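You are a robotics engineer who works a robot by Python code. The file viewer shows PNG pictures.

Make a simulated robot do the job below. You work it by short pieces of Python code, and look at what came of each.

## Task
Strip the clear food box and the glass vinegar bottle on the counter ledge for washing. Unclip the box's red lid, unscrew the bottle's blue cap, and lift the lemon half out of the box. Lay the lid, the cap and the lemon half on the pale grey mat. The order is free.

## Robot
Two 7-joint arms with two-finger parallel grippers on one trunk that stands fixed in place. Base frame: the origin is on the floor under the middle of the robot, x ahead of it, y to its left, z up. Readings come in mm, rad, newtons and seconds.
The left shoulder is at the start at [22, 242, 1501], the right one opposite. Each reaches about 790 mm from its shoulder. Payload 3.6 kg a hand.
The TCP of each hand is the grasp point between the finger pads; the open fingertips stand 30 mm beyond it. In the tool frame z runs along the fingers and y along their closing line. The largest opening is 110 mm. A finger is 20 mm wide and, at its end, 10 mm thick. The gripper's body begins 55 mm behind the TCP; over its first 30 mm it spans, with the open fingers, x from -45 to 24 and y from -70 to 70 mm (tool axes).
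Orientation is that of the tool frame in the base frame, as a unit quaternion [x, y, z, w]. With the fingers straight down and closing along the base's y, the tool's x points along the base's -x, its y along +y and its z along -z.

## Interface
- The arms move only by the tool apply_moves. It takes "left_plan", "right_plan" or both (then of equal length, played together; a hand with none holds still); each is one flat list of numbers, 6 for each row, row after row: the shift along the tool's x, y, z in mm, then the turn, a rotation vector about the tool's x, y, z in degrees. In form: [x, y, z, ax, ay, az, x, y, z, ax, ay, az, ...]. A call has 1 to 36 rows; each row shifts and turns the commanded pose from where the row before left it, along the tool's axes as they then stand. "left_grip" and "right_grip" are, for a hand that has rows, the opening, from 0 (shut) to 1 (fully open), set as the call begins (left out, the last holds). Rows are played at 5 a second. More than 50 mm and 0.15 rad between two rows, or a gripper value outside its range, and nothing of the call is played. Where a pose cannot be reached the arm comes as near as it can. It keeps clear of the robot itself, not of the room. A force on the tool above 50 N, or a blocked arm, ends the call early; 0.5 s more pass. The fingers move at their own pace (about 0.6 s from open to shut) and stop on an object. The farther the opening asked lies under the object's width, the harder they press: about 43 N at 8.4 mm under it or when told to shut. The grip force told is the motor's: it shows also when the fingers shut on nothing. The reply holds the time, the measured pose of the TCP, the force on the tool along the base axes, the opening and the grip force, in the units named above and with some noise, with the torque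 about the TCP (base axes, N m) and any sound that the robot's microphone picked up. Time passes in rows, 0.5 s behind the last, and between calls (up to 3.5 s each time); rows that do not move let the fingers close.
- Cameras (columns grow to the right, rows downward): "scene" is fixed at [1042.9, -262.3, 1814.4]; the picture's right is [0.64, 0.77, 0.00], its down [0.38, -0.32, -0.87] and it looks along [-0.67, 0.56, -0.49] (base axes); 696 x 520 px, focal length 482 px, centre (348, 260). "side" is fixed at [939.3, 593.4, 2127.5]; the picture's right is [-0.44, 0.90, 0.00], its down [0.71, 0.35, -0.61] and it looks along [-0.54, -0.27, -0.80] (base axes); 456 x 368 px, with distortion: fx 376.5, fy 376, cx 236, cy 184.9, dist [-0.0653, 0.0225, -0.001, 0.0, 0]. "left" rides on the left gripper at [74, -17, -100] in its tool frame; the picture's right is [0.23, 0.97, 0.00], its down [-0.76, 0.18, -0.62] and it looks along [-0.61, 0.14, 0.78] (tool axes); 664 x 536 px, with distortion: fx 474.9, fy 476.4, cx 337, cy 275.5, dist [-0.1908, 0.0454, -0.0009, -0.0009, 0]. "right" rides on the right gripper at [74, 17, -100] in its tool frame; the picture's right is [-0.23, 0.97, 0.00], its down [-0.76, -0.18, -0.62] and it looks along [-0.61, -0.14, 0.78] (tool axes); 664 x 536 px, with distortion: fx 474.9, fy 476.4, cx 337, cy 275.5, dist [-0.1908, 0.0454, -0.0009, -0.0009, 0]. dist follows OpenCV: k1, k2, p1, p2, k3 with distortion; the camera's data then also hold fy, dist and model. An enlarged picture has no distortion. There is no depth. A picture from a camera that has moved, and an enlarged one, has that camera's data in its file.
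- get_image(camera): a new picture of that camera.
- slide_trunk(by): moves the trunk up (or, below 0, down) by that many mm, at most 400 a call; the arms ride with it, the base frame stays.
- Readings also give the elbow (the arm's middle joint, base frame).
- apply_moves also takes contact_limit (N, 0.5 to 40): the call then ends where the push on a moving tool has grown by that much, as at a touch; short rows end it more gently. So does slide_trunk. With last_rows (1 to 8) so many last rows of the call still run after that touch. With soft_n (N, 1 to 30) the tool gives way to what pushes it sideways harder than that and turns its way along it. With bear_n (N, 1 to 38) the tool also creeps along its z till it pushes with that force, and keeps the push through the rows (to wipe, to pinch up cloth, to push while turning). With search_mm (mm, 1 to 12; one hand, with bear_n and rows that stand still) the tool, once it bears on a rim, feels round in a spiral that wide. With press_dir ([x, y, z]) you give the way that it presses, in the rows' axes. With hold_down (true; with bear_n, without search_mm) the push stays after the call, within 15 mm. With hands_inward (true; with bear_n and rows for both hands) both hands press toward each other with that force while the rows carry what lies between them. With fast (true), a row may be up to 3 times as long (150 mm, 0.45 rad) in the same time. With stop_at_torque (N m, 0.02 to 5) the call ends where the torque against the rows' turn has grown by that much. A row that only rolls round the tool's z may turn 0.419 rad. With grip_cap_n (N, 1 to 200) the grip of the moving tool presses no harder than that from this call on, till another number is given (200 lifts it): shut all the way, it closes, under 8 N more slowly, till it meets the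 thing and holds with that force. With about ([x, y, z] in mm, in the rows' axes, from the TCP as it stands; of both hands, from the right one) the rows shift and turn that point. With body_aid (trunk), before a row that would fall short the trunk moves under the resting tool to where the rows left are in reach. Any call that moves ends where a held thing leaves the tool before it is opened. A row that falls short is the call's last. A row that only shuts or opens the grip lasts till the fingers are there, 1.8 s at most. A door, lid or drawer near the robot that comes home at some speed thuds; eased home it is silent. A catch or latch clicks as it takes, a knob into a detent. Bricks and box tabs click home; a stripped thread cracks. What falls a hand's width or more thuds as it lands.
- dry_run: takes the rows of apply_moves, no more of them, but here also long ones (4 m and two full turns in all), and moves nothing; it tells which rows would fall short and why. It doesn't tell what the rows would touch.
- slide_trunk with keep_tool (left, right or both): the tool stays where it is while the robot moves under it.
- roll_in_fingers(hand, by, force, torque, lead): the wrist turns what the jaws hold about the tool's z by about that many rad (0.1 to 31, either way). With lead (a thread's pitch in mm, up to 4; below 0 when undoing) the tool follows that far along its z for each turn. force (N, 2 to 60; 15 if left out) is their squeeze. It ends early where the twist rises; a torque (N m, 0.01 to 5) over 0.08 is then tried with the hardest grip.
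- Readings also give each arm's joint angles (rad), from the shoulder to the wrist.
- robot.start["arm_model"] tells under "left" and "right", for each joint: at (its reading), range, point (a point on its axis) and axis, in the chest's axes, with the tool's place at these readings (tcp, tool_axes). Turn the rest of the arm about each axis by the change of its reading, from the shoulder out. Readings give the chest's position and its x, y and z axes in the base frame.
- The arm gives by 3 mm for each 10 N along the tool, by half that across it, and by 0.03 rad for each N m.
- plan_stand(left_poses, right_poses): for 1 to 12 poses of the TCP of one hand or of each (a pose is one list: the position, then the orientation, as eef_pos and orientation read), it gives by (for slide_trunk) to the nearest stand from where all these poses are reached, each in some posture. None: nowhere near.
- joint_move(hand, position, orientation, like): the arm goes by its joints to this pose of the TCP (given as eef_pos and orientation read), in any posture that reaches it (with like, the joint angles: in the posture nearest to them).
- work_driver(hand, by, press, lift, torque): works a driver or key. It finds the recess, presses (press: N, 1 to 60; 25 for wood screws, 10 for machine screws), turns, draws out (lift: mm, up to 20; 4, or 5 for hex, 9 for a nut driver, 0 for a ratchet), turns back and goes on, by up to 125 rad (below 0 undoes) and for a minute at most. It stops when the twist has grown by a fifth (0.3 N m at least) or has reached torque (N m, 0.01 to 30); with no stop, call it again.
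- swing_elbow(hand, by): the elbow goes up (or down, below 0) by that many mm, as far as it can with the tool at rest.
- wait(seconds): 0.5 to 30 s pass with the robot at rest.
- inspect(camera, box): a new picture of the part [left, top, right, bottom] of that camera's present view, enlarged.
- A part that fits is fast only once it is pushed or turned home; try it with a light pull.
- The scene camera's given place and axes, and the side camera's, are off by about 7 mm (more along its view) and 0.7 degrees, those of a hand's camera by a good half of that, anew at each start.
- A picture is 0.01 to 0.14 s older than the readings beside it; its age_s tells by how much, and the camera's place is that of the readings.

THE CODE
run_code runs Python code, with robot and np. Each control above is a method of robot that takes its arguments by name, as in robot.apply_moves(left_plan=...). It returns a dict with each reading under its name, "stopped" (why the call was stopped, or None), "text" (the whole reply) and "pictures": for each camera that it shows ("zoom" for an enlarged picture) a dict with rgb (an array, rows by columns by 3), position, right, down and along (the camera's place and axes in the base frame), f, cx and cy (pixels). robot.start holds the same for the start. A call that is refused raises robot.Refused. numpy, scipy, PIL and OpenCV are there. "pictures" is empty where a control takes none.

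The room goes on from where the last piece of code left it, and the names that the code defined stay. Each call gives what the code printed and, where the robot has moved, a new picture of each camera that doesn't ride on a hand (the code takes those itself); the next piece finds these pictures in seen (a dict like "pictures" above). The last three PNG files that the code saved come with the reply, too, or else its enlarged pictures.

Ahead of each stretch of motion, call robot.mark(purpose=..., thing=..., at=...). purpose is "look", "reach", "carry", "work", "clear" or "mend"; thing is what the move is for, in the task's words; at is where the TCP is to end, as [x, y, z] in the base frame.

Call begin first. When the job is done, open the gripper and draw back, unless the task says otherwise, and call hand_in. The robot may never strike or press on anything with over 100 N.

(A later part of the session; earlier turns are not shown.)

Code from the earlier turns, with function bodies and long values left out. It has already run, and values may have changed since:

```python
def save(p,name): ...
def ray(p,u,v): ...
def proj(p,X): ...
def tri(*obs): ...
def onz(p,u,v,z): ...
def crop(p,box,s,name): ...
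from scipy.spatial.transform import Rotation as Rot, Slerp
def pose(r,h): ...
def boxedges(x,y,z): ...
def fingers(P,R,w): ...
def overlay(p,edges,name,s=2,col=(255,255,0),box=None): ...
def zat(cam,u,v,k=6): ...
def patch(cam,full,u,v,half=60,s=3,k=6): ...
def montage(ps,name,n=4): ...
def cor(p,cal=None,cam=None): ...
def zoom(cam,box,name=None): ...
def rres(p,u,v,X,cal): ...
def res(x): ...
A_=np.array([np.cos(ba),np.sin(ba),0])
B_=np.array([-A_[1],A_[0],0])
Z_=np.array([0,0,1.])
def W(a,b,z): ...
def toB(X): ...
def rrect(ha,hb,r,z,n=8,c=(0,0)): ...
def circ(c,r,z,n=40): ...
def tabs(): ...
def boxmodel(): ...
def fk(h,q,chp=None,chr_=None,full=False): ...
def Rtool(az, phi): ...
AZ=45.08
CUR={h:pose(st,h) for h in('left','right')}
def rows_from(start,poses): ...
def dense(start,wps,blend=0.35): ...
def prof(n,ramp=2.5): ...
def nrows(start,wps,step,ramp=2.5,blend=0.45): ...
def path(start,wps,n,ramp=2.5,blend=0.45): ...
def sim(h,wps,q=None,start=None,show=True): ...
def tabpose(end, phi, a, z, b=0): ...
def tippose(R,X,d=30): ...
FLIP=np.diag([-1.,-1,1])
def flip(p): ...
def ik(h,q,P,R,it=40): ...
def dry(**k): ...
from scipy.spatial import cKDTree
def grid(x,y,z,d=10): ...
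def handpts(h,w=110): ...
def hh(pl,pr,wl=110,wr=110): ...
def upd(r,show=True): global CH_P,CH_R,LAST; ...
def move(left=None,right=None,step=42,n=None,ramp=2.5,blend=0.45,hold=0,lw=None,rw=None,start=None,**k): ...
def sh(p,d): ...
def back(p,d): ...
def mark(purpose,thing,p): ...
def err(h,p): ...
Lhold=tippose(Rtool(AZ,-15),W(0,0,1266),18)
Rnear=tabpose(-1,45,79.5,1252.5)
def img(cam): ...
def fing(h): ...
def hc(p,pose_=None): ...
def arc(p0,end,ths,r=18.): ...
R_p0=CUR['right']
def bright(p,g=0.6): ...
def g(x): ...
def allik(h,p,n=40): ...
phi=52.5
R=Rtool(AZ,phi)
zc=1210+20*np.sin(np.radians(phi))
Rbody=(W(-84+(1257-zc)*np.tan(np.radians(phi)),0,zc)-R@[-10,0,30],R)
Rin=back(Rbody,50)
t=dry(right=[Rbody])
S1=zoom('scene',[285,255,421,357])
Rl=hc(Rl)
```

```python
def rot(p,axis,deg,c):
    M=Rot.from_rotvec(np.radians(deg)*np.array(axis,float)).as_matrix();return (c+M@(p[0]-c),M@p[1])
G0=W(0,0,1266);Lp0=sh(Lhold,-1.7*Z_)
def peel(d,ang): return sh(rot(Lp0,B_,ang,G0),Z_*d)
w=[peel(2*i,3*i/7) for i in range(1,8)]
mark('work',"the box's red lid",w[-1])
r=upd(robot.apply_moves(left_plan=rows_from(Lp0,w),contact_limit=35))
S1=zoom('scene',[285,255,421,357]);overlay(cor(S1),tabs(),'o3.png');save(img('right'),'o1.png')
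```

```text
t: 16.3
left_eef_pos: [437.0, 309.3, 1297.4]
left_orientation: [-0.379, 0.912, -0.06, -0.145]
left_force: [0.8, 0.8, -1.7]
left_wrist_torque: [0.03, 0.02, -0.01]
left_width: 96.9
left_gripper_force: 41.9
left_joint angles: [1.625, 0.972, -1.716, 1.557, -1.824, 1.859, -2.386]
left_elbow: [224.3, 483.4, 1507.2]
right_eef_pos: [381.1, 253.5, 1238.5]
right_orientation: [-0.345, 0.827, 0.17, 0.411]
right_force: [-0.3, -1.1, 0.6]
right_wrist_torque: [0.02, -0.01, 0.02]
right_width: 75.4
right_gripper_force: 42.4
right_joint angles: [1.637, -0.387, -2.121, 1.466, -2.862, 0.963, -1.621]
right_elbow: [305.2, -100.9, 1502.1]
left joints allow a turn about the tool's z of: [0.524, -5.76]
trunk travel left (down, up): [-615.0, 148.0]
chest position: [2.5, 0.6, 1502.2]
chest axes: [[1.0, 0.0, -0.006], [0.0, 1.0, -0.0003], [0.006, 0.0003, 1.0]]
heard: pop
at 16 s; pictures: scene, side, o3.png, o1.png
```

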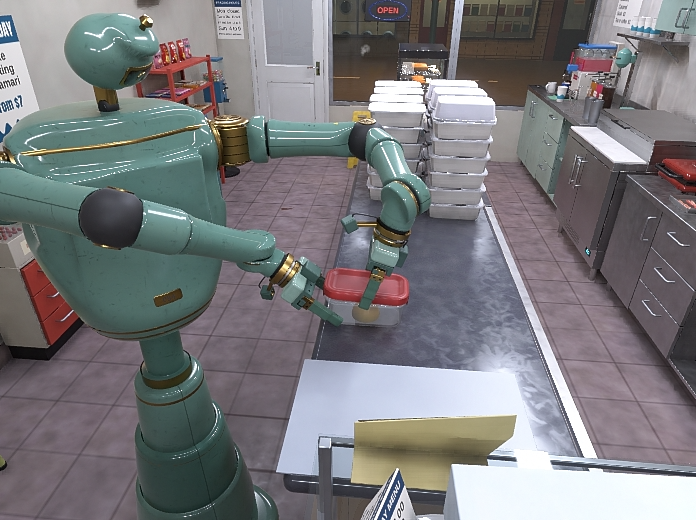

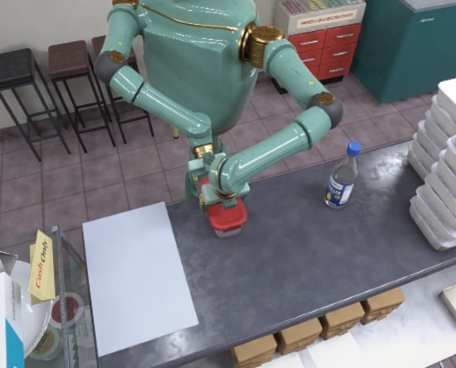

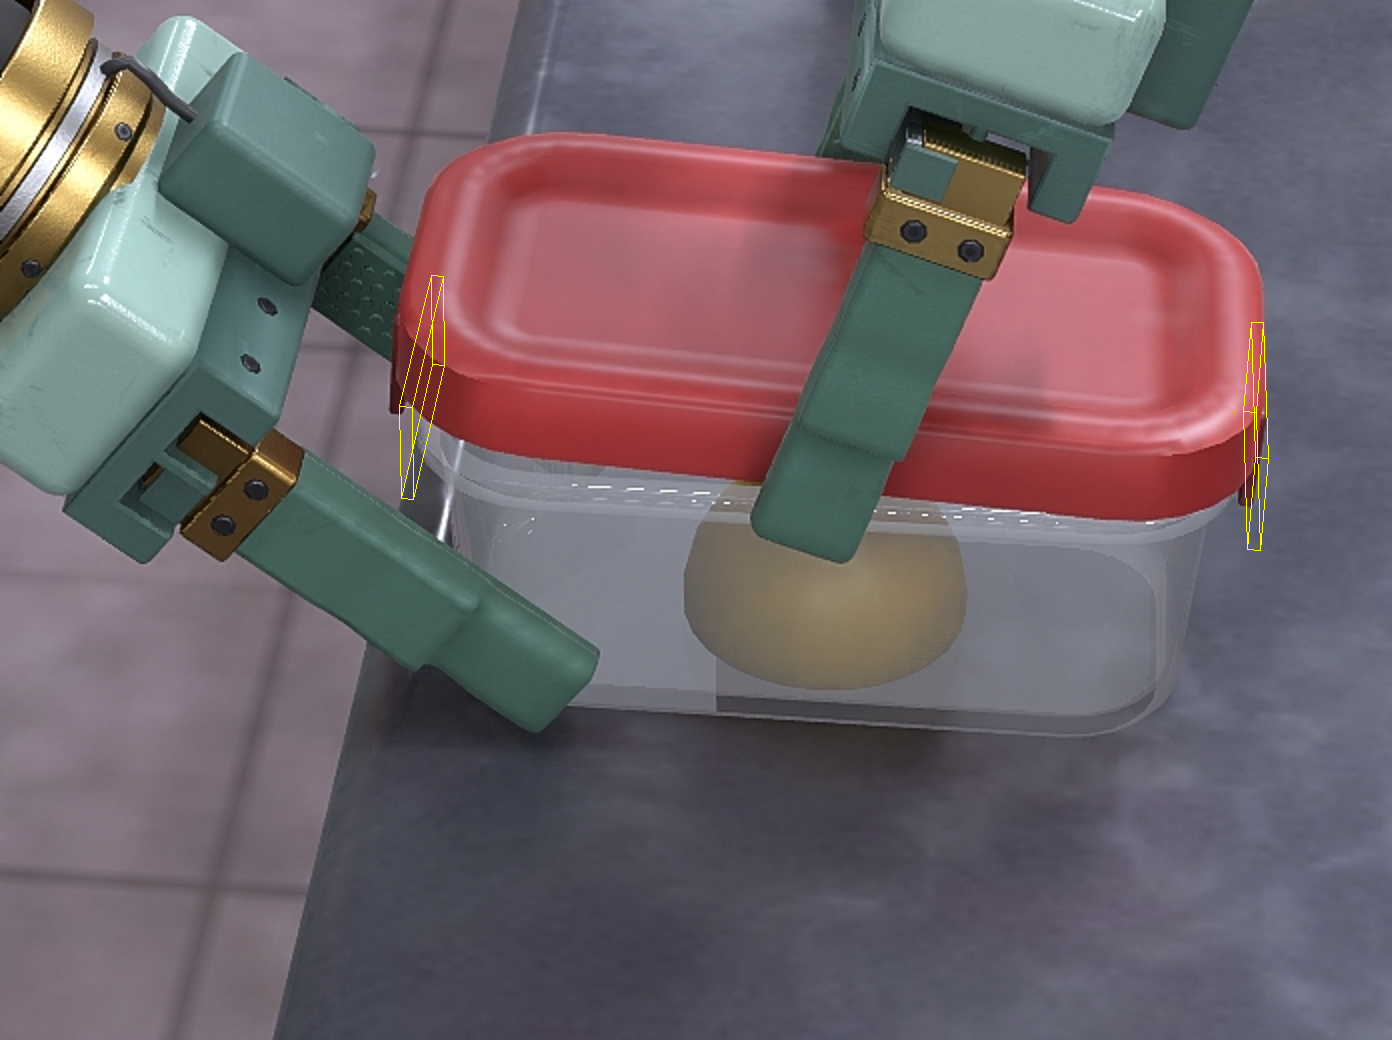

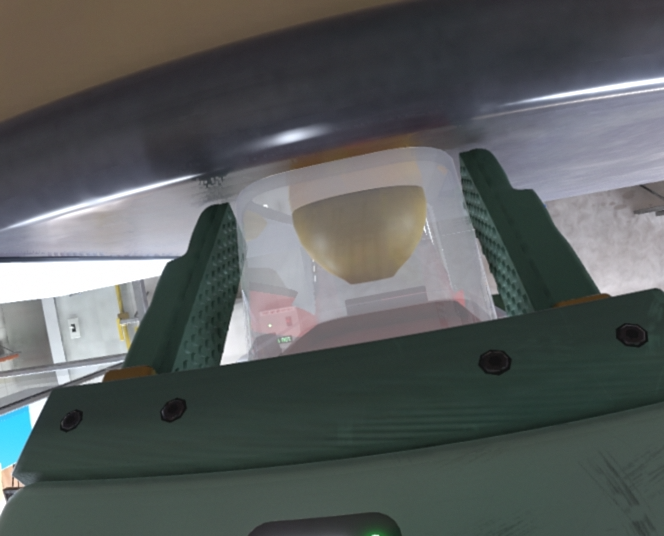

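```python
def lidpose(a,b,dz,yaw):
    p=rot(Lp0,Z_,yaw,G0);return sh(p,A_*a+B_*b+Z_*dz)
DZ=1210.1-1249.9
Lw=[sh(peel(25,3),A_*1),lidpose(18,-10,50,4),lidpose(45,-190,42,75),lidpose(47,-250,DZ+35,90),lidpose(47,-250,DZ+5,90)]
q=sim('left',Lw);print(dry(left=Lw+[lidpose(47,-250,DZ,90)]))
Llem=(W(0,0,1244),Rtool(AZ+90,0));Llemp=(W(-50,-260,1244),Rtool(AZ+135,0))
w2=[sh(Lw[-1],Z_*80),sh(Llem,Z_*80),Llem,sh(Llem,Z_*80),sh(Llemp,Z_*60),Llemp,sh(Llemp,Z_*80)]
q=sim('left',w2,q,Lw[-1]);print(dry(left=Lw+w2))
BOT=np.array([239.2,578.8,0])
def side(xy,z,az,pitch=15,d=10):
    R=Rtool(az,90-pitch)@FLIP;return (np.array([xy[0],xy[1],z])-R[:,2]*d,R)
for az in(20,40,60,80):
    g=side(BOT,1295,az)
    w3=[side((430,330),1350,az/2,45),back(g,85),g,sh(g,Z_*85),side((420,380),1380,az/2-15),side((430,90),1330,-25)]
    print('az',az);sim('left',w3,q,w2[-1]);print(dry(left=Lw+w2+w3))
```

```text
left [ 438.07  309.93 1306.42] q [ 1.64  0.97 -1.72  1.55 -1.82  1.88 -2.4 ] err 0.0/0.0 elbow [ 223.  483. 1512.] wrist [ 480.  351. 1487.]
left [ 456.34  314.55 1331.69] q [ 1.7   0.94 -1.72  1.5  -1.86  1.92 -2.36] err 0.0/0.0 elbow [ 228.  477. 1524.] wrist [ 489.  352. 1515.]
left [ 597.48  207.08 1323.69] q [ 1.56  0.51 -1.52  1.03 -1.97  1.64 -1.03] err 0.0/0.0 elbow [ 309.  368. 1500.] wrist [ 573.  250. 1507.]
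left [ 640.41  165.39 1276.89] q [ 1.48  0.24 -1.5   0.66 -2.01  1.53 -0.83] err 0.0/0.0 elbow [ 331.  290. 1476.] wrist [ 606.  200. 1460.]
left [ 640.41  165.39 1246.89] q [ 1.43  0.22 -1.5   0.62 -2.01  1.47 -0.84] err 0.0/0.0 elbow [ 330.  283. 1460.] wrist [ 606.  200. 1430.]
every row is in reach
left [ 640.41  165.39 1326.89] q [ 1.57  0.25 -1.52  0.68 -2.01  1.62 -0.85] err 0.0/0.0 elbow [ 331.  293. 1503.] wrist [ 606.  200. 1510.]
left [ 433.5   305.35 1324.  ] q [ 1.68  1.01 -1.67  1.81 -2.12  1.88 -0.59] err 0.0/0.0 elbow [ 212.  491. 1519.] wrist [ 434.  305. 1514.]
left [ 433.5   305.35 1244.  ] q [ 1.5   1.   -1.68  1.79 -2.16  1.68 -0.5 ] err 0.0/0.0 elbow [ 215.  488. 1484.] wrist [ 434.  305. 1434.]
left [ 433.5   305.35 1324.  ] q [ 1.68  1.01 -1.67  1.81 -2.12  1.88 -0.59] err 0.0/0.0 elbow [ 212.  491. 1519.] wrist [ 434.  305. 1514.]
left [ 582.3    86.35 1304.  ] q [ 1.56  0.08 -1.58  0.73 -2.18  1.89  0.04] err 0.0/0.0 elbow [ 335.  237. 1498.] wrist [ 582.   86. 1494.]
left [ 582.3    86.35 1244.  ] q [ 1.45  0.05 -1.57  0.68 -2.2   1.78  0.07] err 0.0/0.0 elbow [ 333.  230. 1464.] wrist [ 582.   86. 1434.]
left [ 582.3    86.35 1324.  ] q [ 1.6   0.08 -1.58  0.73 -2.18  1.93  0.03] err 0.0/0.0 elbow [ 335.  237. 1510.] wrist [ 582.   86. 1514.]
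every row is in reach
az 20
left [ 423.04  328.77 1357.07] q [ 1.83  1.33 -1.89  2.39 -2.79  1.49  0.95] err 0.0/0.0 elbow [ 122.  539. 1519.] wrist [ 291.  305. 1491.]
left [ 152.97  547.42 1319.59] q [ 1.63  2.56 -2.14  2.41 -2.32 -0.07  0.32] err 134.4/135.6 elbow [-223.  435. 1473.] wrist [  45.  478. 1372.]
left [ 230.12  575.5  1297.59] q [ 0.9   2.16 -1.94  2.24 -0.92 -0.95 -0.17] err 0.0/122.6 elbow [-102.  517. 1588.] wrist [  58.  513. 1347.]
left [ 230.12  575.5  1382.59] q [ 0.74  2.4  -1.65  2.37 -0.92 -0.79 -0.09] err 0.0/0.0 elbow [-121.  475. 1657.] wrist [  58.  513. 1432.]
left [ 410.38  380.84 1382.59] q [ 0.32  1.84 -0.77  2.42 -0.17 -0.76 -0.92] err 0.0/0.0 elbow [  23.  548. 1569.] wrist [ 228.  397. 1432.]
left [ 421.25   94.08 1332.59] q [ 0.49  0.71 -0.92  2.4   0.26 -1.25 -1.88] err 0.0/8.2 elbow [ 156.  427. 1288.] wrist [ 255.  172. 1382.]
left hand would fall short: row 14, 15, 16, 17, 18 (row 14: joint 4, 5 at its end (1 is at the shoulder); short by 320.0 mm and 0.506 rad; the last pose is in reach with the trunk moved by -250.0 mm; with body_aid the robot looks for a place from which the rows are in reach)
az 40
left [ 423.36  327.58 1357.07] q [ 2.23  1.14 -2.36  2.38 -2.79  1.53  1.28] err 0.0/0.0 elbow [ 152.  517. 1577.] wrist [ 297.  282. 1491.]
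left [ 168.91  519.82 1319.59] q [-1.14  2.56 -0.4   2.5  -2.85  2.43  2.99] err 369.0/400.0 elbow [ 264.  424. 1582.] wrist [ 137.  369. 1328.]
left [ 231.8   572.59 1297.59] q [-1.14  2.56 -0.51  2.5  -2.85  2.18  2.99] err 370.0/370.0 elbow [ 262.  426. 1583.] wrist [ 122.  387. 1333.]
left [ 231.8   572.59 1382.59] q [-1.14  2.56 -0.72  2.5  -2.85  2.17  2.99] err 414.0/414.0 elbow [ 259.  431. 1585.] wrist [  92.  419. 1348.]
left [ 410.38  379.16 1382.59] q [-1.14  2.56 -0.06  2.5  -2.85  2.35  2.76] err 547.5/547.5 elbow [ 270.  416. 1582.] wrist [ 182.  307. 1329.]
left [ 421.25   94.08 1332.59] q [-1.14  2.56  0.62  2.5  -2.85  2.76  2.85] err 748.9/748.9 elbow [ 277.  401. 1591.] wrist [ 237.  188. 1399.]
left hand would fall short: row 14, 15, 16, 17, 18 (row 14: joint 3, 5 at its end (1 is at the shoulder); short by 295.0 mm and 0.576 rad; the last pose is in reach with the trunk moved by -250.0 mm; with body_aid the robot looks for a place from which the rows are in reach)
az 60
left [ 423.88  326.46 1357.07] q [ 2.24  1.01 -2.38  2.35 -2.77  1.66  1.44] err 0.0/0.0 elbow [ 179.  495. 1599.] wrist [ 308.  259. 1491.]
left [ 193.32  499.33 1319.59] q [-1.14  2.56 -0.33  2.5  -2.85  2.23  2.99] err 235.4/342.4 elbow [ 266.  422. 1582.] wrist [ 147.  357. 1326.]
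left [ 234.37  570.43 1297.59] q [-1.14  2.56 -0.5   2.5  -2.85  1.95  2.99] err 254.3/254.3 elbow [ 263.  426. 1583.] wrist [ 123.  386. 1332.]
left [ 234.37  570.43 1382.59] q [-0.88  2.56 -0.7   2.5  -2.85  1.82  2.99] err 272.8/272.8 elbow [ 230.  430. 1643.] wrist [ 133.  416. 1370.]
left [ 410.67  377.5  1382.59] q [-0.85  2.56 -0.07  2.5  -2.85  1.97  2.65] err 407.0/407.0 elbow [ 237.  416. 1650.] wrist [ 224.  308. 1382.]
left [ 421.25   94.08 1332.59] q [-1.14  2.56  0.62  2.5  -2.85  2.75  2.85] err 748.0/748.0 elbow [ 277.  401. 1591.] wrist [ 237.  188. 1399.]
left hand would fall short: row 14, 15, 16, 17, 18 (row 14: joint 3, 5 at its end (1 is at the shoulder); short by 258.0 mm and 0.646 rad; the last pose is in reach with the trunk moved by -250.0 mm; with body_aid the robot looks for a place from which the rows are in reach)
az 80
left [ 424.58  325.45 1357.07] q [ 2.23  0.89 -2.38  2.3  -2.72  1.77  1.57] err 0.0/0.0 elbow [ 203.  472. 1615.] wrist [ 322.  239. 1491.]
left [ 223.27  488.43 1319.59] q [ 2.69  0.93 -2.56  2.5  -2.85  2.52  2.01] err 268.3/268.3 elbow [ 131.  481. 1673.] wrist [ 259.  246. 1563.]
left [ 237.52  569.29 1297.59] q [-0.97  2.56 -0.39  2.37 -2.85  1.77  2.84] err 73.0/372.6 elbow [ 248.  424. 1622.] wrist [ 194.  390. 1340.]
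left [ 237.52  569.29 1382.59] q [-0.52  2.56 -0.52  2.5  -2.85  1.73  2.56] err 62.5/73.5 elbow [ 170.  427. 1708.] wrist [ 201.  389. 1423.]
left [ 411.25  375.92 1382.59] q [-0.72  2.56  0.01  2.5  -2.85  1.82  2.48] err 281.6/281.6 elbow [ 217.  414. 1677.] wrist [ 244.  295. 1415.]
left [ 421.25   94.08 1332.59] q [-1.14  2.56  0.62  2.5  -2.85  2.75  2.84] err 747.3/747.3 elbow [ 277.  401. 1591.] wrist [ 237.  188. 1399.]
left hand would fall short: row 14, 15, 16, 17, 18 (row 14: joint 3, 5 at its end (1 is at the shoulder); short by 209.0 mm and 0.681 rad; the last pose is in reach with the trunk moved by -250.0 mm; with body_aid the robot looks for a place from which the rows are in reach)
at 16 s; pictures: scene, side
```

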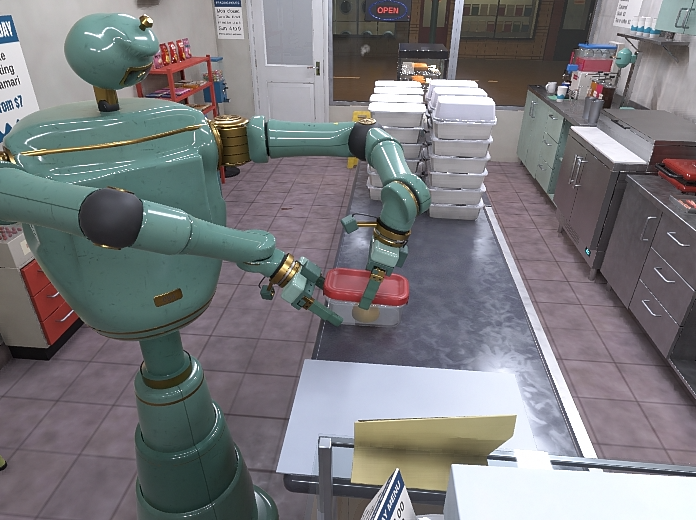

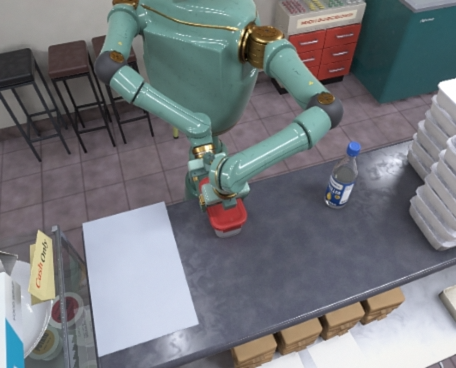

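```python
for az in(10,0,-10,-20):
    g=side(BOT,1295,az)
    w3=[side((330,400),1400,0,90),side((140,520),1400,0,65),sh(back(g,80),Z_*20),g,sh(g,Z_*40),side((390,370),1380,-40),side((430,90),1370,-60),side((430,70),1330,-60)]
    print('az',az);sim('left',w3,q,w2[-1]);print(dry(left=Lw+w2+w3))
Rw=[back(Rbody,70),(np.array([320,40,1440.]),Rtool(30,15))]
for az in(0,45,90):
    w4=[(np.array([430,70,1560.]),Rtool(az,0)),(np.array([430,70,1497.]),Rtool(az,0)),(np.array([430,70,1540.]),Rtool(az,0)),tippose(Rtool(37,15),W(-55,-192,1290)),tippose(Rtool(37,15),W(-55,-192,1218))]
    sim('right',Rw+w4);print(dry(right=Rw+w4))
```

```text
her posture of the arm reaches the last pose; with body_aid the robot looks for a place from which the rows are in reach)
az 0
left [ 330.  400. 1410.] q [ 1.91  1.43 -1.6   2.06 -2.21  2.28 -0.18] err 0.0/0.0 elbow [  92.  547. 1525.] wrist [ 330.  400. 1600.]
left [ 135.77  520.   1409.06] q [ 2.08  2.41 -1.36  2.33 -2.23  2.24 -0.87] err 0.0/0.0 elbow [-168.  471. 1404.] wrist [  56.  520. 1581.]
left [ 152.27  578.8  1338.29] q [ 2.72  2.56 -1.57  2.17 -1.99  1.76 -1.36] err 186.9/186.9 elbow [ -79.  439. 1280.] wrist [  26.  575. 1514.]
left [ 229.54  578.8  1297.59] q [ 1.41  2.31 -2.09  2.01  0.6   0.5  -2.73] err 0.0/187.0 elbow [-169.  490. 1520.] wrist [  46.  579. 1347.]
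left [ 229.54  578.8  1337.59] q [ 1.23  2.34 -1.92  2.07  0.7   0.53 -2.73] err 0.0/0.0 elbow [-166.  486. 1560.] wrist [  46.  579. 1387.]
left [ 382.6   376.21 1382.59] q [ 0.72  1.87 -1.14  2.13  0.3   0.47 -2.27] err 0.0/0.0 elbow [ -12.  548. 1560.] wrist [ 242.  494. 1432.]
left [ 425.17   98.37 1372.59] q [ 0.7   0.96 -0.83  2.21 -2.07  0.59 -0.19] err 0.0/0.0 elbow [ 164.  485. 1363.] wrist [ 333.  257. 1422.]
left [ 425.17   78.37 1332.59] q [ 0.63  0.88 -0.88  2.16 -2.18  0.54 -0.19] err 0.0/0.0 elbow [ 164.  468. 1338.] wrist [ 333.  237. 1382.]
left hand would fall short: row 15, 16, 17, 18 (row 15: joint 2 at its end (1 is at the shoulder); short by 66.0 mm and 0.611 rad; another posture of the arm reaches the last pose; with body_aid the robot looks for a place from which the rows are in reach)
az -10
left [ 330.  400. 1410.] q [ 1.91  1.43 -1.6   2.06 -2.21  2.28 -0.18] err 0.0/0.0 elbow [  92.  547. 1525.] wrist [ 330.  400. 1600.]
left [ 135.77  520.   1409.06] q [ 2.08  2.41 -1.36  2.33 -2.23  2.24 -0.87] err 0.0/0.0 elbow [-168.  471. 1404.] wrist [  56.  520. 1581.]
left [ 153.59  593.9  1338.29] q [ 2.65  2.56 -1.61  1.91 -1.89  1.85 -1.54] err 111.9/111.9 elbow [ -92.  439. 1287.] wrist [  17.  634. 1470.]
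left [ 229.69  580.48 1297.59] q [ 1.39  2.25 -2.06  1.87  0.25  0.72 -2.53] err 0.0/102.7 elbow [-153.  501. 1522.] wrist [  49.  612. 1347.]
left [ 229.69  580.48 1337.59] q [ 1.28  2.3  -1.91  1.94  0.24  0.71 -2.43] err 0.0/0.0 elbow [-160.  493. 1548.] wrist [  49.  612. 1387.]
left [ 382.6   376.21 1382.59] q [ 0.97  1.84 -1.34  2.13  0.09  0.44 -2.06] err 0.0/0.0 elbow [ -21.  550. 1540.] wrist [ 242.  494. 1432.]
left [ 425.17   98.37 1372.59] q [ 0.95  1.04 -1.13  2.21 -2.09  0.4   0.01] err 0.0/0.0 elbow [ 174.  499. 1407.] wrist [ 333.  257. 1422.]
left [ 425.17   78.37 1332.59] q [ 0.83  0.96 -1.13  2.16 -2.26  0.38  0.06] err 0.0/0.0 elbow [ 179.  482. 1375.] wrist [ 333.  237. 1382.]
left hand would fall short: row 15, 16, 17, 18 (row 15: joint 2 at its end (1 is at the shoulder); short by 72.0 mm and 0.611 rad; another posture of the arm reaches the last pose; with body_aid the robot looks for a place from which the rows are in reach)
az -20
left [ 330.  400. 1410.] q [ 1.91  1.43 -1.6   2.06 -2.21  2.28 -0.18] err 0.0/0.0 elbow [  92.  547. 1525.] wrist [ 330.  400. 1600.]
left [ 135.77  520.   1409.06] q [ 2.08  2.41 -1.36  2.33 -2.23  2.24 -0.87] err 0.0/0.0 elbow [-168.  471. 1404.] wrist [  56.  520. 1581.]
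left [ 157.51  608.53 1338.29] q [ 2.23  2.56 -1.79  1.67 -1.33  1.57 -1.76] err 12.8/44.5 elbow [-168.  438. 1349.] wrist [  -6.  674. 1395.]
left [ 230.12  582.1  1297.59] q [ 1.63  2.26 -2.09  1.73 -0.29  0.94 -2.21] err 0.0/0.0 elbow [-155.  499. 1479.] wrist [  58.  645. 1347.]
left [ 230.12  582.1  1337.59] q [ 1.53  2.29 -1.94  1.79 -0.29  0.93 -2.12] err 0.0/0.0 elbow [-163.  495. 1500.] wrist [  58.  645. 1387.]
left [ 382.6   376.21 1382.59] q [ 1.39  1.84 -1.67  2.13 -0.27  0.44 -1.73] err 0.0/0.0 elbow [ -31.  551. 1509.] wrist [ 242.  494. 1432.]
left [ 425.17   98.37 1372.59] q [ 1.94  0.96 -2.31  2.21 -0.96 -0.29 -0.5 ] err 0.0/0.0 elbow [ 213.  485. 1554.] wrist [ 333.  257. 1422.]
left [ 425.17   78.37 1332.59] q [ 1.82  0.86 -2.32  2.16 -0.92 -0.43 -0.53] err 0.0/0.0 elbow [ 241.  464. 1537.] wrist [ 333.  237. 1382.]
left hand would fall short: row 15, 16, 17, 18 (row 15: joint 2 at its end (1 is at the shoulder); short by 71.0 mm and 0.576 rad; another posture of the arm reaches the last pose; with body_aid the robot looks for a place from which the rows are in reach)
right [ 342.52  214.11 1278.81] q [ 1.86 -0.34 -2.11  1.78 -2.85  1.08 -1.46] err 6.1/6.3 elbow [ 301. -115. 1568.] wrist [ 236.  107. 1394.]
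right [ 320.   40. 1440.] q [ 2.22  0.17 -1.76  1.97 -1.65  1.41 -2.34] err 0.0/1.0 elbow [ 275. -267. 1686.] wrist [ 277.   15. 1624.]
right [ 430.   70. 1560.] q [ 2.27 -0.19 -1.88  0.86 -1.52  2.13 -2.88] err 0.0/0.0 elbow [ 260. -156. 1688.] wrist [ 430.   70. 1750.]
right [ 430.   70. 1497.] q [ 2.14 -0.11 -1.8   1.08 -1.58  1.96 -2.65] err 0.0/0.0 elbow [ 285. -179. 1661.] wrist [ 430.   70. 1687.]
right [ 430.   70. 1540.] q [ 2.21 -0.15 -1.82  0.94 -1.57  2.08 -2.79] err 0.0/0.0 elbow [ 271. -166. 1678.] wrist [ 430.   70. 1730.]
right [ 524.42  126.16 1318.98] q [ 1.75 -0.27 -1.95  0.82 -1.64  1.35 -2.99] err 37.6/37.6 elbow [ 313. -133. 1543.] wrist [ 485.   97. 1503.]
right [ 524.42  126.16 1246.98] q [ 1.61 -0.29 -2.    0.77 -1.68  1.24 -2.99] err 25.2/37.2 elbow [ 314. -126. 1499.] wrist [ 485.   97. 1431.]
right hand would fall short: row 6, 7 (row 6: joint 7 at its end (1 is at the shoulder); short by 44.0 mm and 0.122 rad; another posture of the arm reaches the last pose; with body_aid the robot looks for a place from which the rows are in reach)
right [ 342.52  214.11 1278.81] q [ 1.86 -0.34 -2.11  1.78 -2.85  1.08 -1.46] err 6.1/6.3 elbow [ 301. -115. 1568.] wrist [ 236.  107. 1394.]
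right [ 320.   40. 1440.] q [ 2.22  0.17 -1.76  1.97 -1.65  1.41 -2.34] err 0.0/1.0 elbow [ 275. -267. 1686.] wrist [ 277.   15. 1624.]
right [ 430.   70. 1560.] q [ 2.25 -0.18 -1.84  0.86 -1.57  2.15 -2.99] err 200.6/200.6 elbow [ 263. -157. 1684.] wrist [ 430.   70. 1750.]
right [ 430.   70. 1497.] q [ 2.14 -0.11 -1.81  1.08 -1.57  1.95 -2.99] err 134.1/199.2 elbow [ 285. -179. 1662.] wrist [ 430.   70. 1687.]
right [ 430.   70. 1540.] q [ 2.21 -0.15 -1.82  0.94 -1.57  2.08 -2.99] err 176.0/176.0 elbow [ 271. -166. 1678.] wrist [ 430.   70. 1730.]
right [ 524.42  126.16 1318.98] q [ 1.75 -0.27 -1.95  0.82 -1.64  1.35 -2.99] err 37.6/172.1 elbow [ 313. -133. 1543.] wrist [ 485.   97. 1503.]
right [ 524.42  126.16 1246.98] q [ 1.61 -0.29 -2.    0.77 -1.68  1.24 -2.99] err 25.2/37.2 elbow [ 314. -126. 1499.] wrist [ 485.   97. 1431.]
right hand would fall short: row 3, 4, 5, 6, 7 (row 3: joint 7 at its end (1 is at the shoulder); short by 73.0 mm and 0.157 rad; another posture of the arm reaches the last pose; with body_aid the robot looks for a place from which the rows are in reach)
right [ 342.52  214.11 1278.81] q [ 1.86 -0.34 -2.11  1.78 -2.85  1.08 -1.46] err 6.1/6.3 elbow [ 301. -115. 1568.] wrist [ 236.  107. 1394.]
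right [ 320.   40. 1440.] q [ 2.22  0.17 -1.76  1.97 -1.65  1.41 -2.34] err 0.0/1.0 elbow [ 275. -267. 1686.] wrist [ 277.   15. 1624.]
right [ 430.   70. 1560.] q [ 2.25 -0.18 -1.84  0.86 -1.57  2.15 -2.99] err 436.1/436.1 elbow [ 263. -157. 1684.] wrist [ 430.   70. 1750.]
right [ 430.   70. 1497.] q [ 2.14 -0.11 -1.81  1.08 -1.57  1.95 -2.99] err 369.6/434.8 elbow [ 285. -179. 1662.] wrist [ 430.   70. 1687.]
right [ 430.   70. 1540.] q [ 2.21 -0.15 -1.82  0.94 -1.57  2.08 -2.99] err 411.6/411.6 elbow [ 271. -166. 1678.] wrist [ 430.   70. 1730.]
right [ 524.42  126.16 1318.98] q [ 1.75 -0.27 -1.95  0.82 -1.64  1.35 -2.99] err 37.6/404.1 elbow [ 313. -133. 1543.] wrist [ 485.   97. 1503.]
right [ 524.42  126.16 1246.98] q [ 1.61 -0.29 -2.    0.77 -1.68  1.24 -2.99] err 25.2/37.2 elbow [ 314. -126. 1499.] wrist [ 485.   97. 1431.]
right hand would fall short: row 3, 4, 5, 6, 7 (row 3: joint 7 at its end (1 is at the shoulder); short by 110.0 mm and 0.716 rad; another posture of the arm reaches the last pose; with body_aid the robot looks for a place from which the rows are in reach)
at 16 s; pictures: scene, side
```

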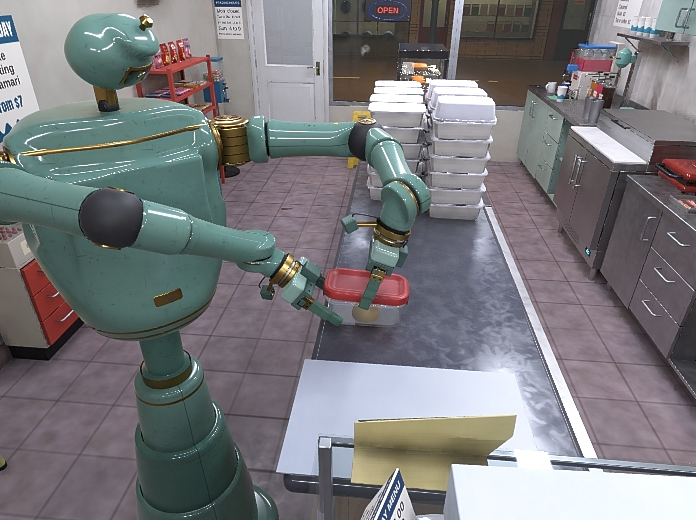

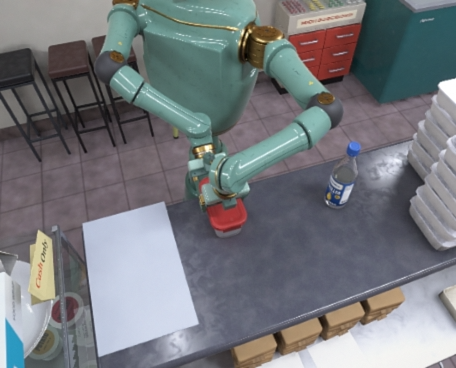

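```python
CUR['left']=peel(15.5,3)
Lw=[sh(peel(30,3),A_*2),lidpose(20,-12,52,4),lidpose(45,-190,42,70),lidpose(47,-250,DZ+35,90),lidpose(47,-250,DZ+5,90)]
Rb=back(Rbody,65);Rb=(Rb[0]+Z_*3,Rtool(AZ,48))
Rw=[Rb,(np.array([345,0,1460.]),Rtool(-10,8))]
n=nrows(CUR['left'],Lw,40,3.5);pl=path(CUR['left'],Lw,n,3.5);pr=[CUR['right']]*3+path(CUR['right'],Rw,n-3)
lidpts=np.array([Lp0[1].T@(W(*x)-Lp0[0]) for x in grid((-85,85),(-48,48),(1250,1277))])
print(n,hh(pl,pr,97,100),[round(cKDTree(lidpts@l[1].T+l[0]).query(handpts('right',100)@r_[1].T+r_[0])[0].min()) for l,r_ in zip(pl,pr)])
t=dry(left=pl,right=pr);print(t)
def play(left=None,right=None,lw=None,rw=None,show=True,**k):
    for h,v in(('left',left),('right',right)):
        if v is not None:k[h+'_plan']=rows_from(CUR[h],v)
    if lw is not None:k['left_grip']=lw/110
    if rw is not None:k['right_grip']=rw/110
    return upd(robot.apply_moves(**k),show)
```

```text
18 [ 58.  73.  90.  90.  96.  99. 109. 122. 139. 154. 167. 178. 186. 192. 202. 215. 227. 228.] [9, 13, 23, 25, 41, 42, 55, 80, 110, 141, 175, 198, 210, 223, 241, 264, 283, 290]
every row is in reach
at 16 s; pictures: scene, side
```

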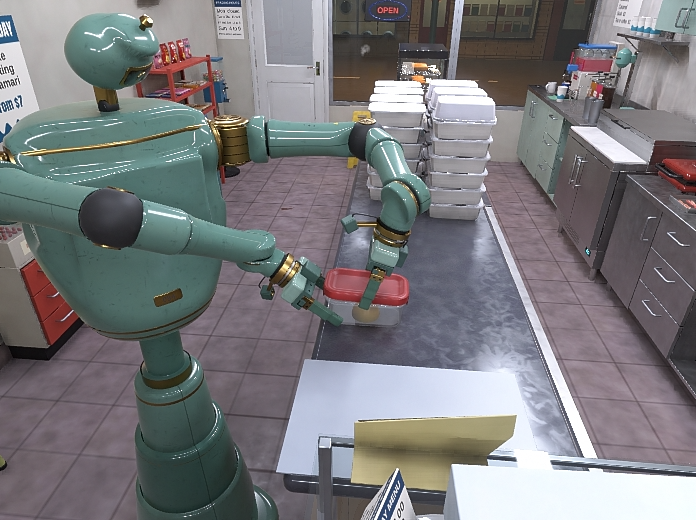

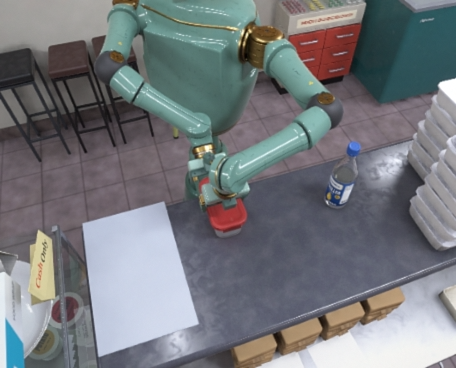

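```python
mark('carry',"the box's red lid",lidpose(47,-250,DZ,90))
r=play(left=pl,right=pr,rw=108)
print(err('left',Lw[-1]))
S1=zoom('scene',[300,330,460,450],'o1.png');S2=zoom('scene',[310,255,426,342],'o2.png');D2=zoom('side',[185,170,265,245],'o3.png')
```

```text
t: 21.1
left_eef_pos: [640.2, 165.8, 1246.6]
left_orientation: [0.917, -0.376, 0.12, 0.051]
left_force: [-0.6, -0.7, -0.6]
left_wrist_torque: [0.01, 0.0, -0.01]
left_width: 96.9
left_gripper_force: 41.8
left_joint angles: [1.436, 0.23, -1.508, 0.623, -1.993, 1.468, -0.833]
left_elbow: [329.7, 284.8, 1462.4]
right_eef_pos: [345.3, -0.4, 1459.9]
right_orientation: [0.085, 0.994, -0.005, 0.067]
right_force: [-0.6, -0.1, -1.6]
right_wrist_torque: [-0.01, -0.01, 0.02]
right_width: 108.2
right_gripper_force: 0.1
right_joint angles: [2.187, 0.218, -1.731, 1.826, -1.66, 1.726, -1.965]
right_elbow: [279.5, -280.3, 1676.5]
left joints allow a turn about the tool's z of: [2.094, -4.014]
right joints allow a turn about the tool's z of: [5.061, -1.047]
trunk travel left (down, up): [-615.0, 148.0]
chest position: [2.5, 0.1, 1502.2]
chest axes: [[1.0, 0.0, -0.006], [0.0, 1.0, 0.0], [0.006, 0.0, 1.0]]
(array([-0.2,  0.4, -0.3]), array([-0.1 , -0.01, -0.34]))
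at 21 s; pictures: scene, side, o1.png, o2.png, o3.png
```

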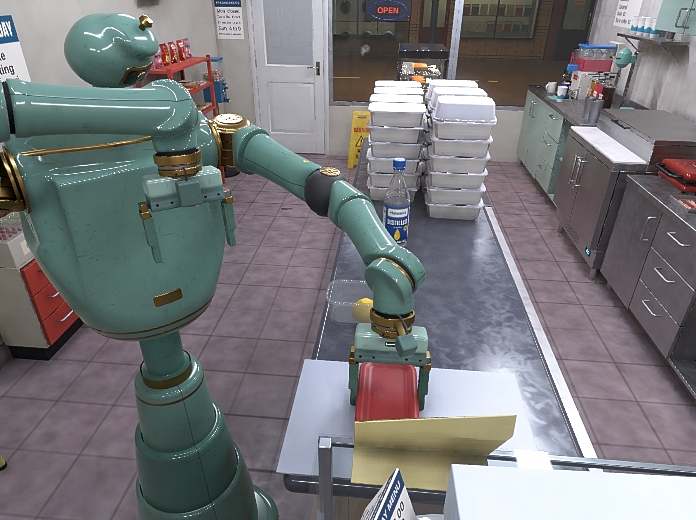

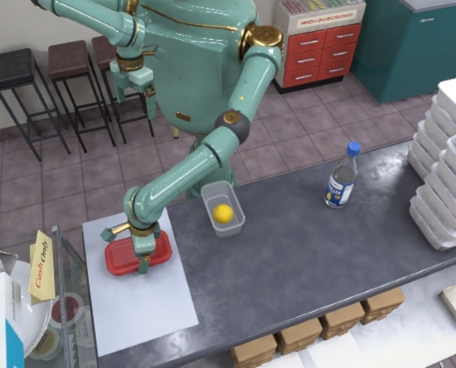

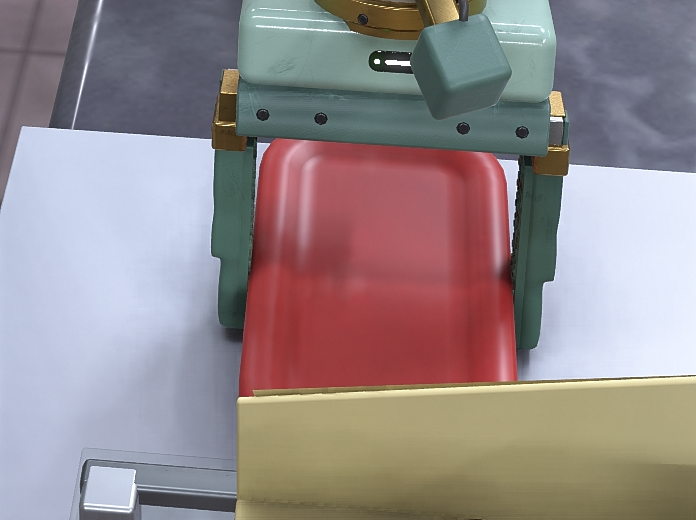

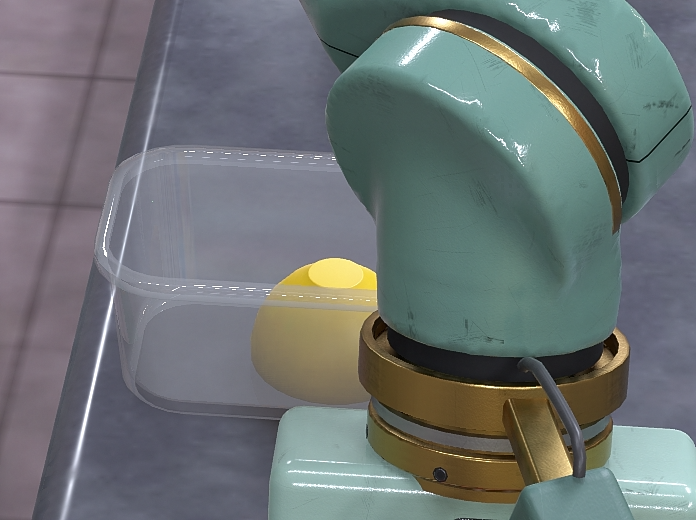

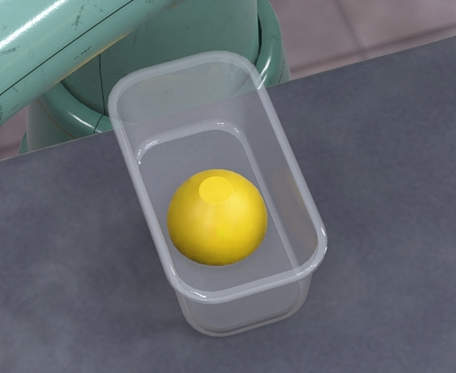

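```python
X,e=tri((cor(S2),335,273),(cor(D2),216,190));LEM=toB(X);print(X,e,LEM)
r=play(left=[sh(CUR['left'],-Z_*d) for d in(2,3.6,4.6,5.4,6.2)],contact_limit=2.5)
E=circ(X,28.5,1212)+circ(X,28,1220)+circ(X,25.5,1228)+circ(X,9,X[2])+rrect(81,45,24,1270)
overlay(cor(D2),E,'o1.png',s=3);overlay(Rl,E,'o2.png')
```

```text
[ 432.7  304.1 1247.1] [0.1, 0.1] [  -1.45   -0.32 1247.1 ]
t: 22.2
left_eef_pos: [640.4, 167.2, 1245.2]
left_orientation: [0.918, -0.375, 0.119, 0.051]
left_force: [-0.5, -0.3, -0.4]
left_wrist_torque: [-0.01, -0.01, -0.01]
left_width: 96.9
left_gripper_force: 41.4
left_joint angles: [1.435, 0.225, -1.508, 0.613, -1.99, 1.466, -0.838]
left_elbow: [328.8, 285.0, 1460.3]
right_eef_pos: [345.2, -0.3, 1459.9]
right_orientation: [0.086, 0.994, -0.005, 0.067]
right_force: [0.0, 0.0, -0.1]
right_wrist_torque: [-0.02, 0.04, 0.02]
right_width: 108.2
right_gripper_force: 0.1
right_joint angles: [2.187, 0.218, -1.731, 1.826, -1.66, 1.726, -1.965]
right_elbow: [279.5, -280.3, 1676.5]
left joints allow a turn about the tool's z of: [2.094, -3.84]
trunk travel left (down, up): [-615.0, 148.0]
chest position: [2.4, 0.2, 1502.2]
chest axes: [[1.0, 0.0, -0.0059], [0.0, 1.0, -0.0001], [0.0059, 0.0001, 1.0]]
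stopped in row 3 (left hand): the force on the tool changed by as much as was asked; the commanded pose now lies on the row's line, as far along as the tool got
at 22 s; pictures: scene, side, o1.png, o2.png
```

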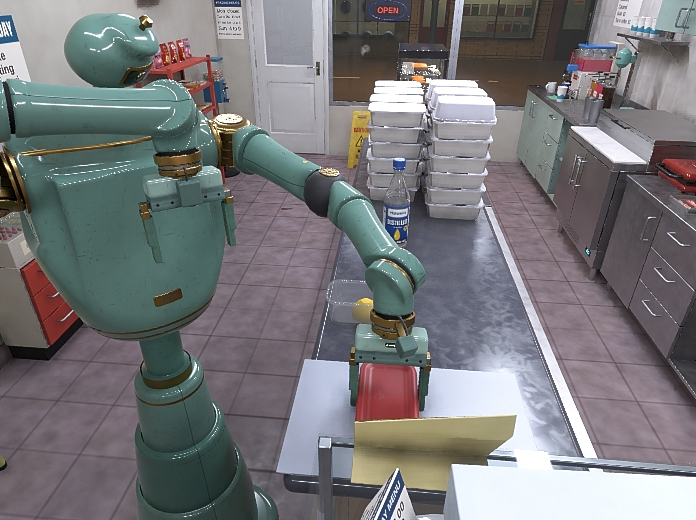

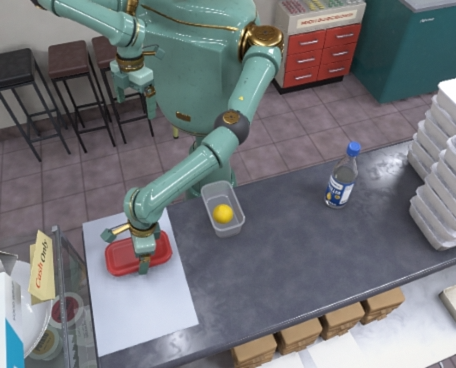

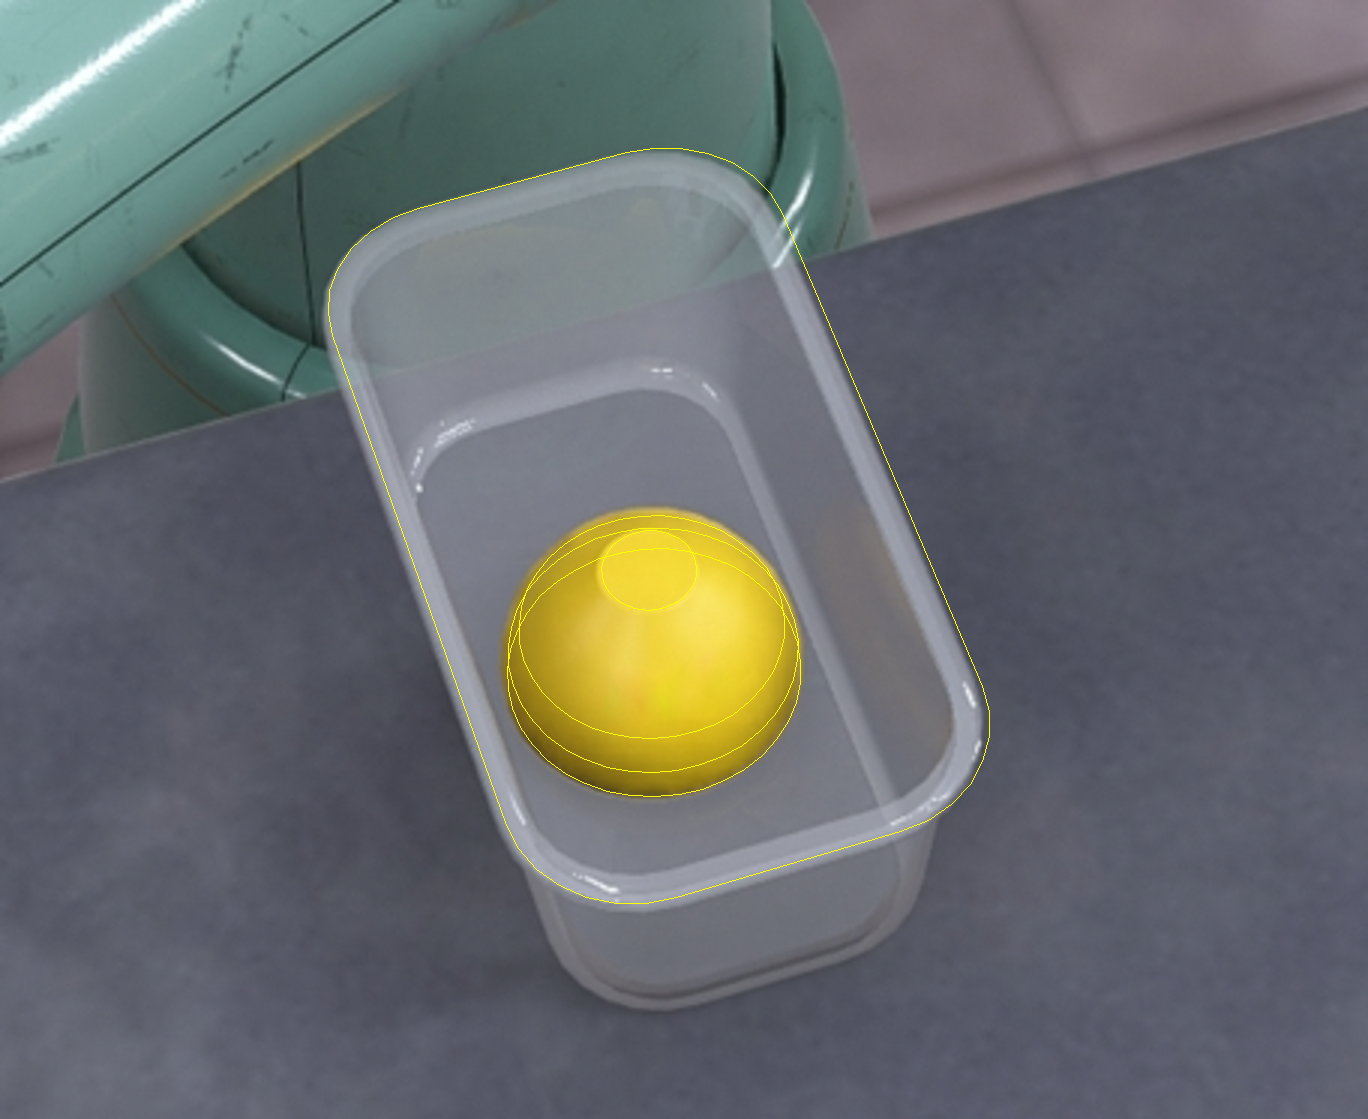

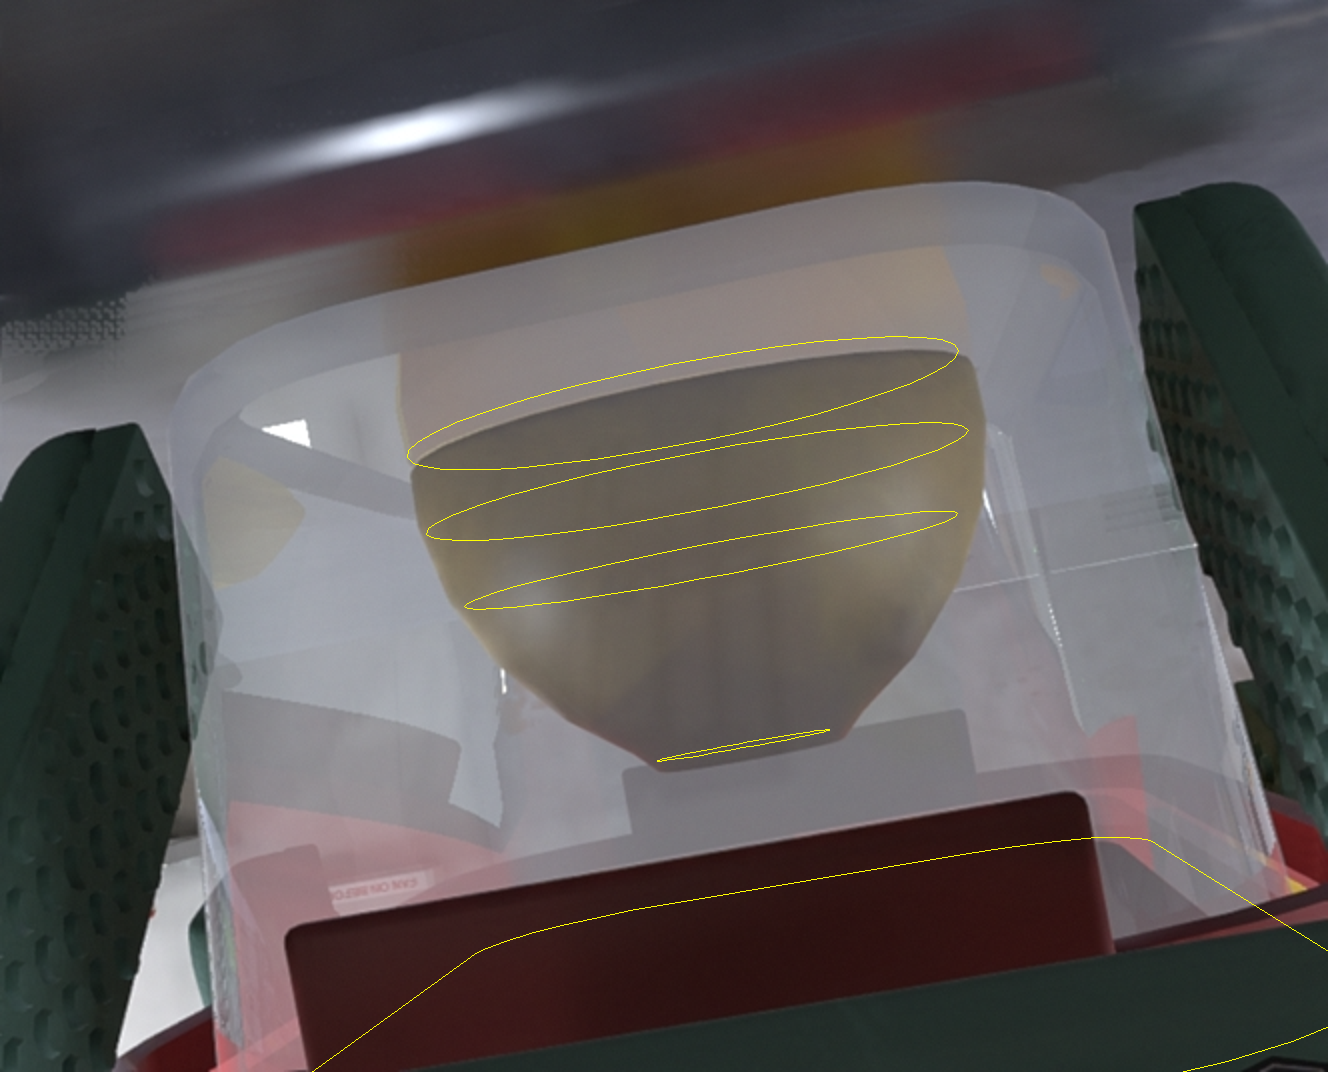

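```python
Llem=(W(LEM[0],LEM[1],1244.5),Rtool(AZ+90,0))
p0=CUR['left'];up=back(p0,50)
mark('clear',"the box's red lid",up)
r=play(left=[p0,p0]+path(p0,[up],3,1.5),lw=110,show=False);print(r['left_width'],r['left_force'],r['stopped'])
w=[(W(25,-150,1330),Rtool(AZ+90,-10)),sh(Llem,Z_*90),sh(Llem,Z_*7)]
pl=path(CUR['left'],w,nrows(CUR['left'],w,42),blend=0.35)
print([toB(p[0]).round() for p in pl]);t=dry(left=pl);print(t)
if t.startswith('every'):
    mark('reach','the lemon half',Llem)
    r=play(left=pl,lw=76);print(err('left',w[-1]))
    S2=zoom('scene',[310,255,426,342]);overlay(cor(S2),fing('left')+circ(X,29,1212),'o1.png');save(img('left'),'o2.png')
```

```text
110.0 [-0.4, -0.8, 0.0] None
[array([  46., -225., 1296.]), array([  40., -203., 1306.]), array([  30., -166., 1322.]), array([  21., -127., 1330.]), array([  14.,  -86., 1332.]), array([   6.,  -45., 1333.]), array([  -0.,   -6., 1325.]), array([  -1.,   -0., 1285.]), array([  -1.,   -0., 1260.]), array([  -1.,   -0., 1252.])]
every row is in reach
t: 26.5
left_eef_pos: [431.0, 305.4, 1249.8]
left_orientation: [0.924, -0.383, 0.001, -0.001]
left_force: [0.0, 0.3, 0.7]
left_wrist_torque: [0.02, 0.0, 0.0]
left_width: 75.7
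left_gripper_force: 0.1
left_joint angles: [1.531, 1.009, -1.705, 1.808, -2.15, 1.684, -0.492]
left_elbow: [211.2, 489.9, 1488.5]
right_eef_pos: [345.4, -0.2, 1459.9]
right_orientation: [0.085, 0.994, -0.005, 0.067]
right_force: [0.2, -0.3, -0.7]
right_wrist_torque: [0.0, 0.01, 0.01]
right_width: 108.2
right_gripper_force: 0.0
right_joint angles: [2.187, 0.218, -1.731, 1.826, -1.66, 1.726, -1.963]
right_elbow: [279.5, -280.3, 1676.5]
left joints allow a turn about the tool's z of: [2.618, -3.84]
trunk travel left (down, up): [-615.0, 148.0]
chest position: [2.7, 0.3, 1502.2]
chest axes: [[1.0, 0.0, -0.0061], [0.0, 1.0, -0.0001], [0.0061, 0.0001, 1.0]]
(array([-1.7,  1.3, -1.7]), array([0.15, 0.06, 0.11]))
at 27 s; pictures: scene, side, o1.png, o2.png
```

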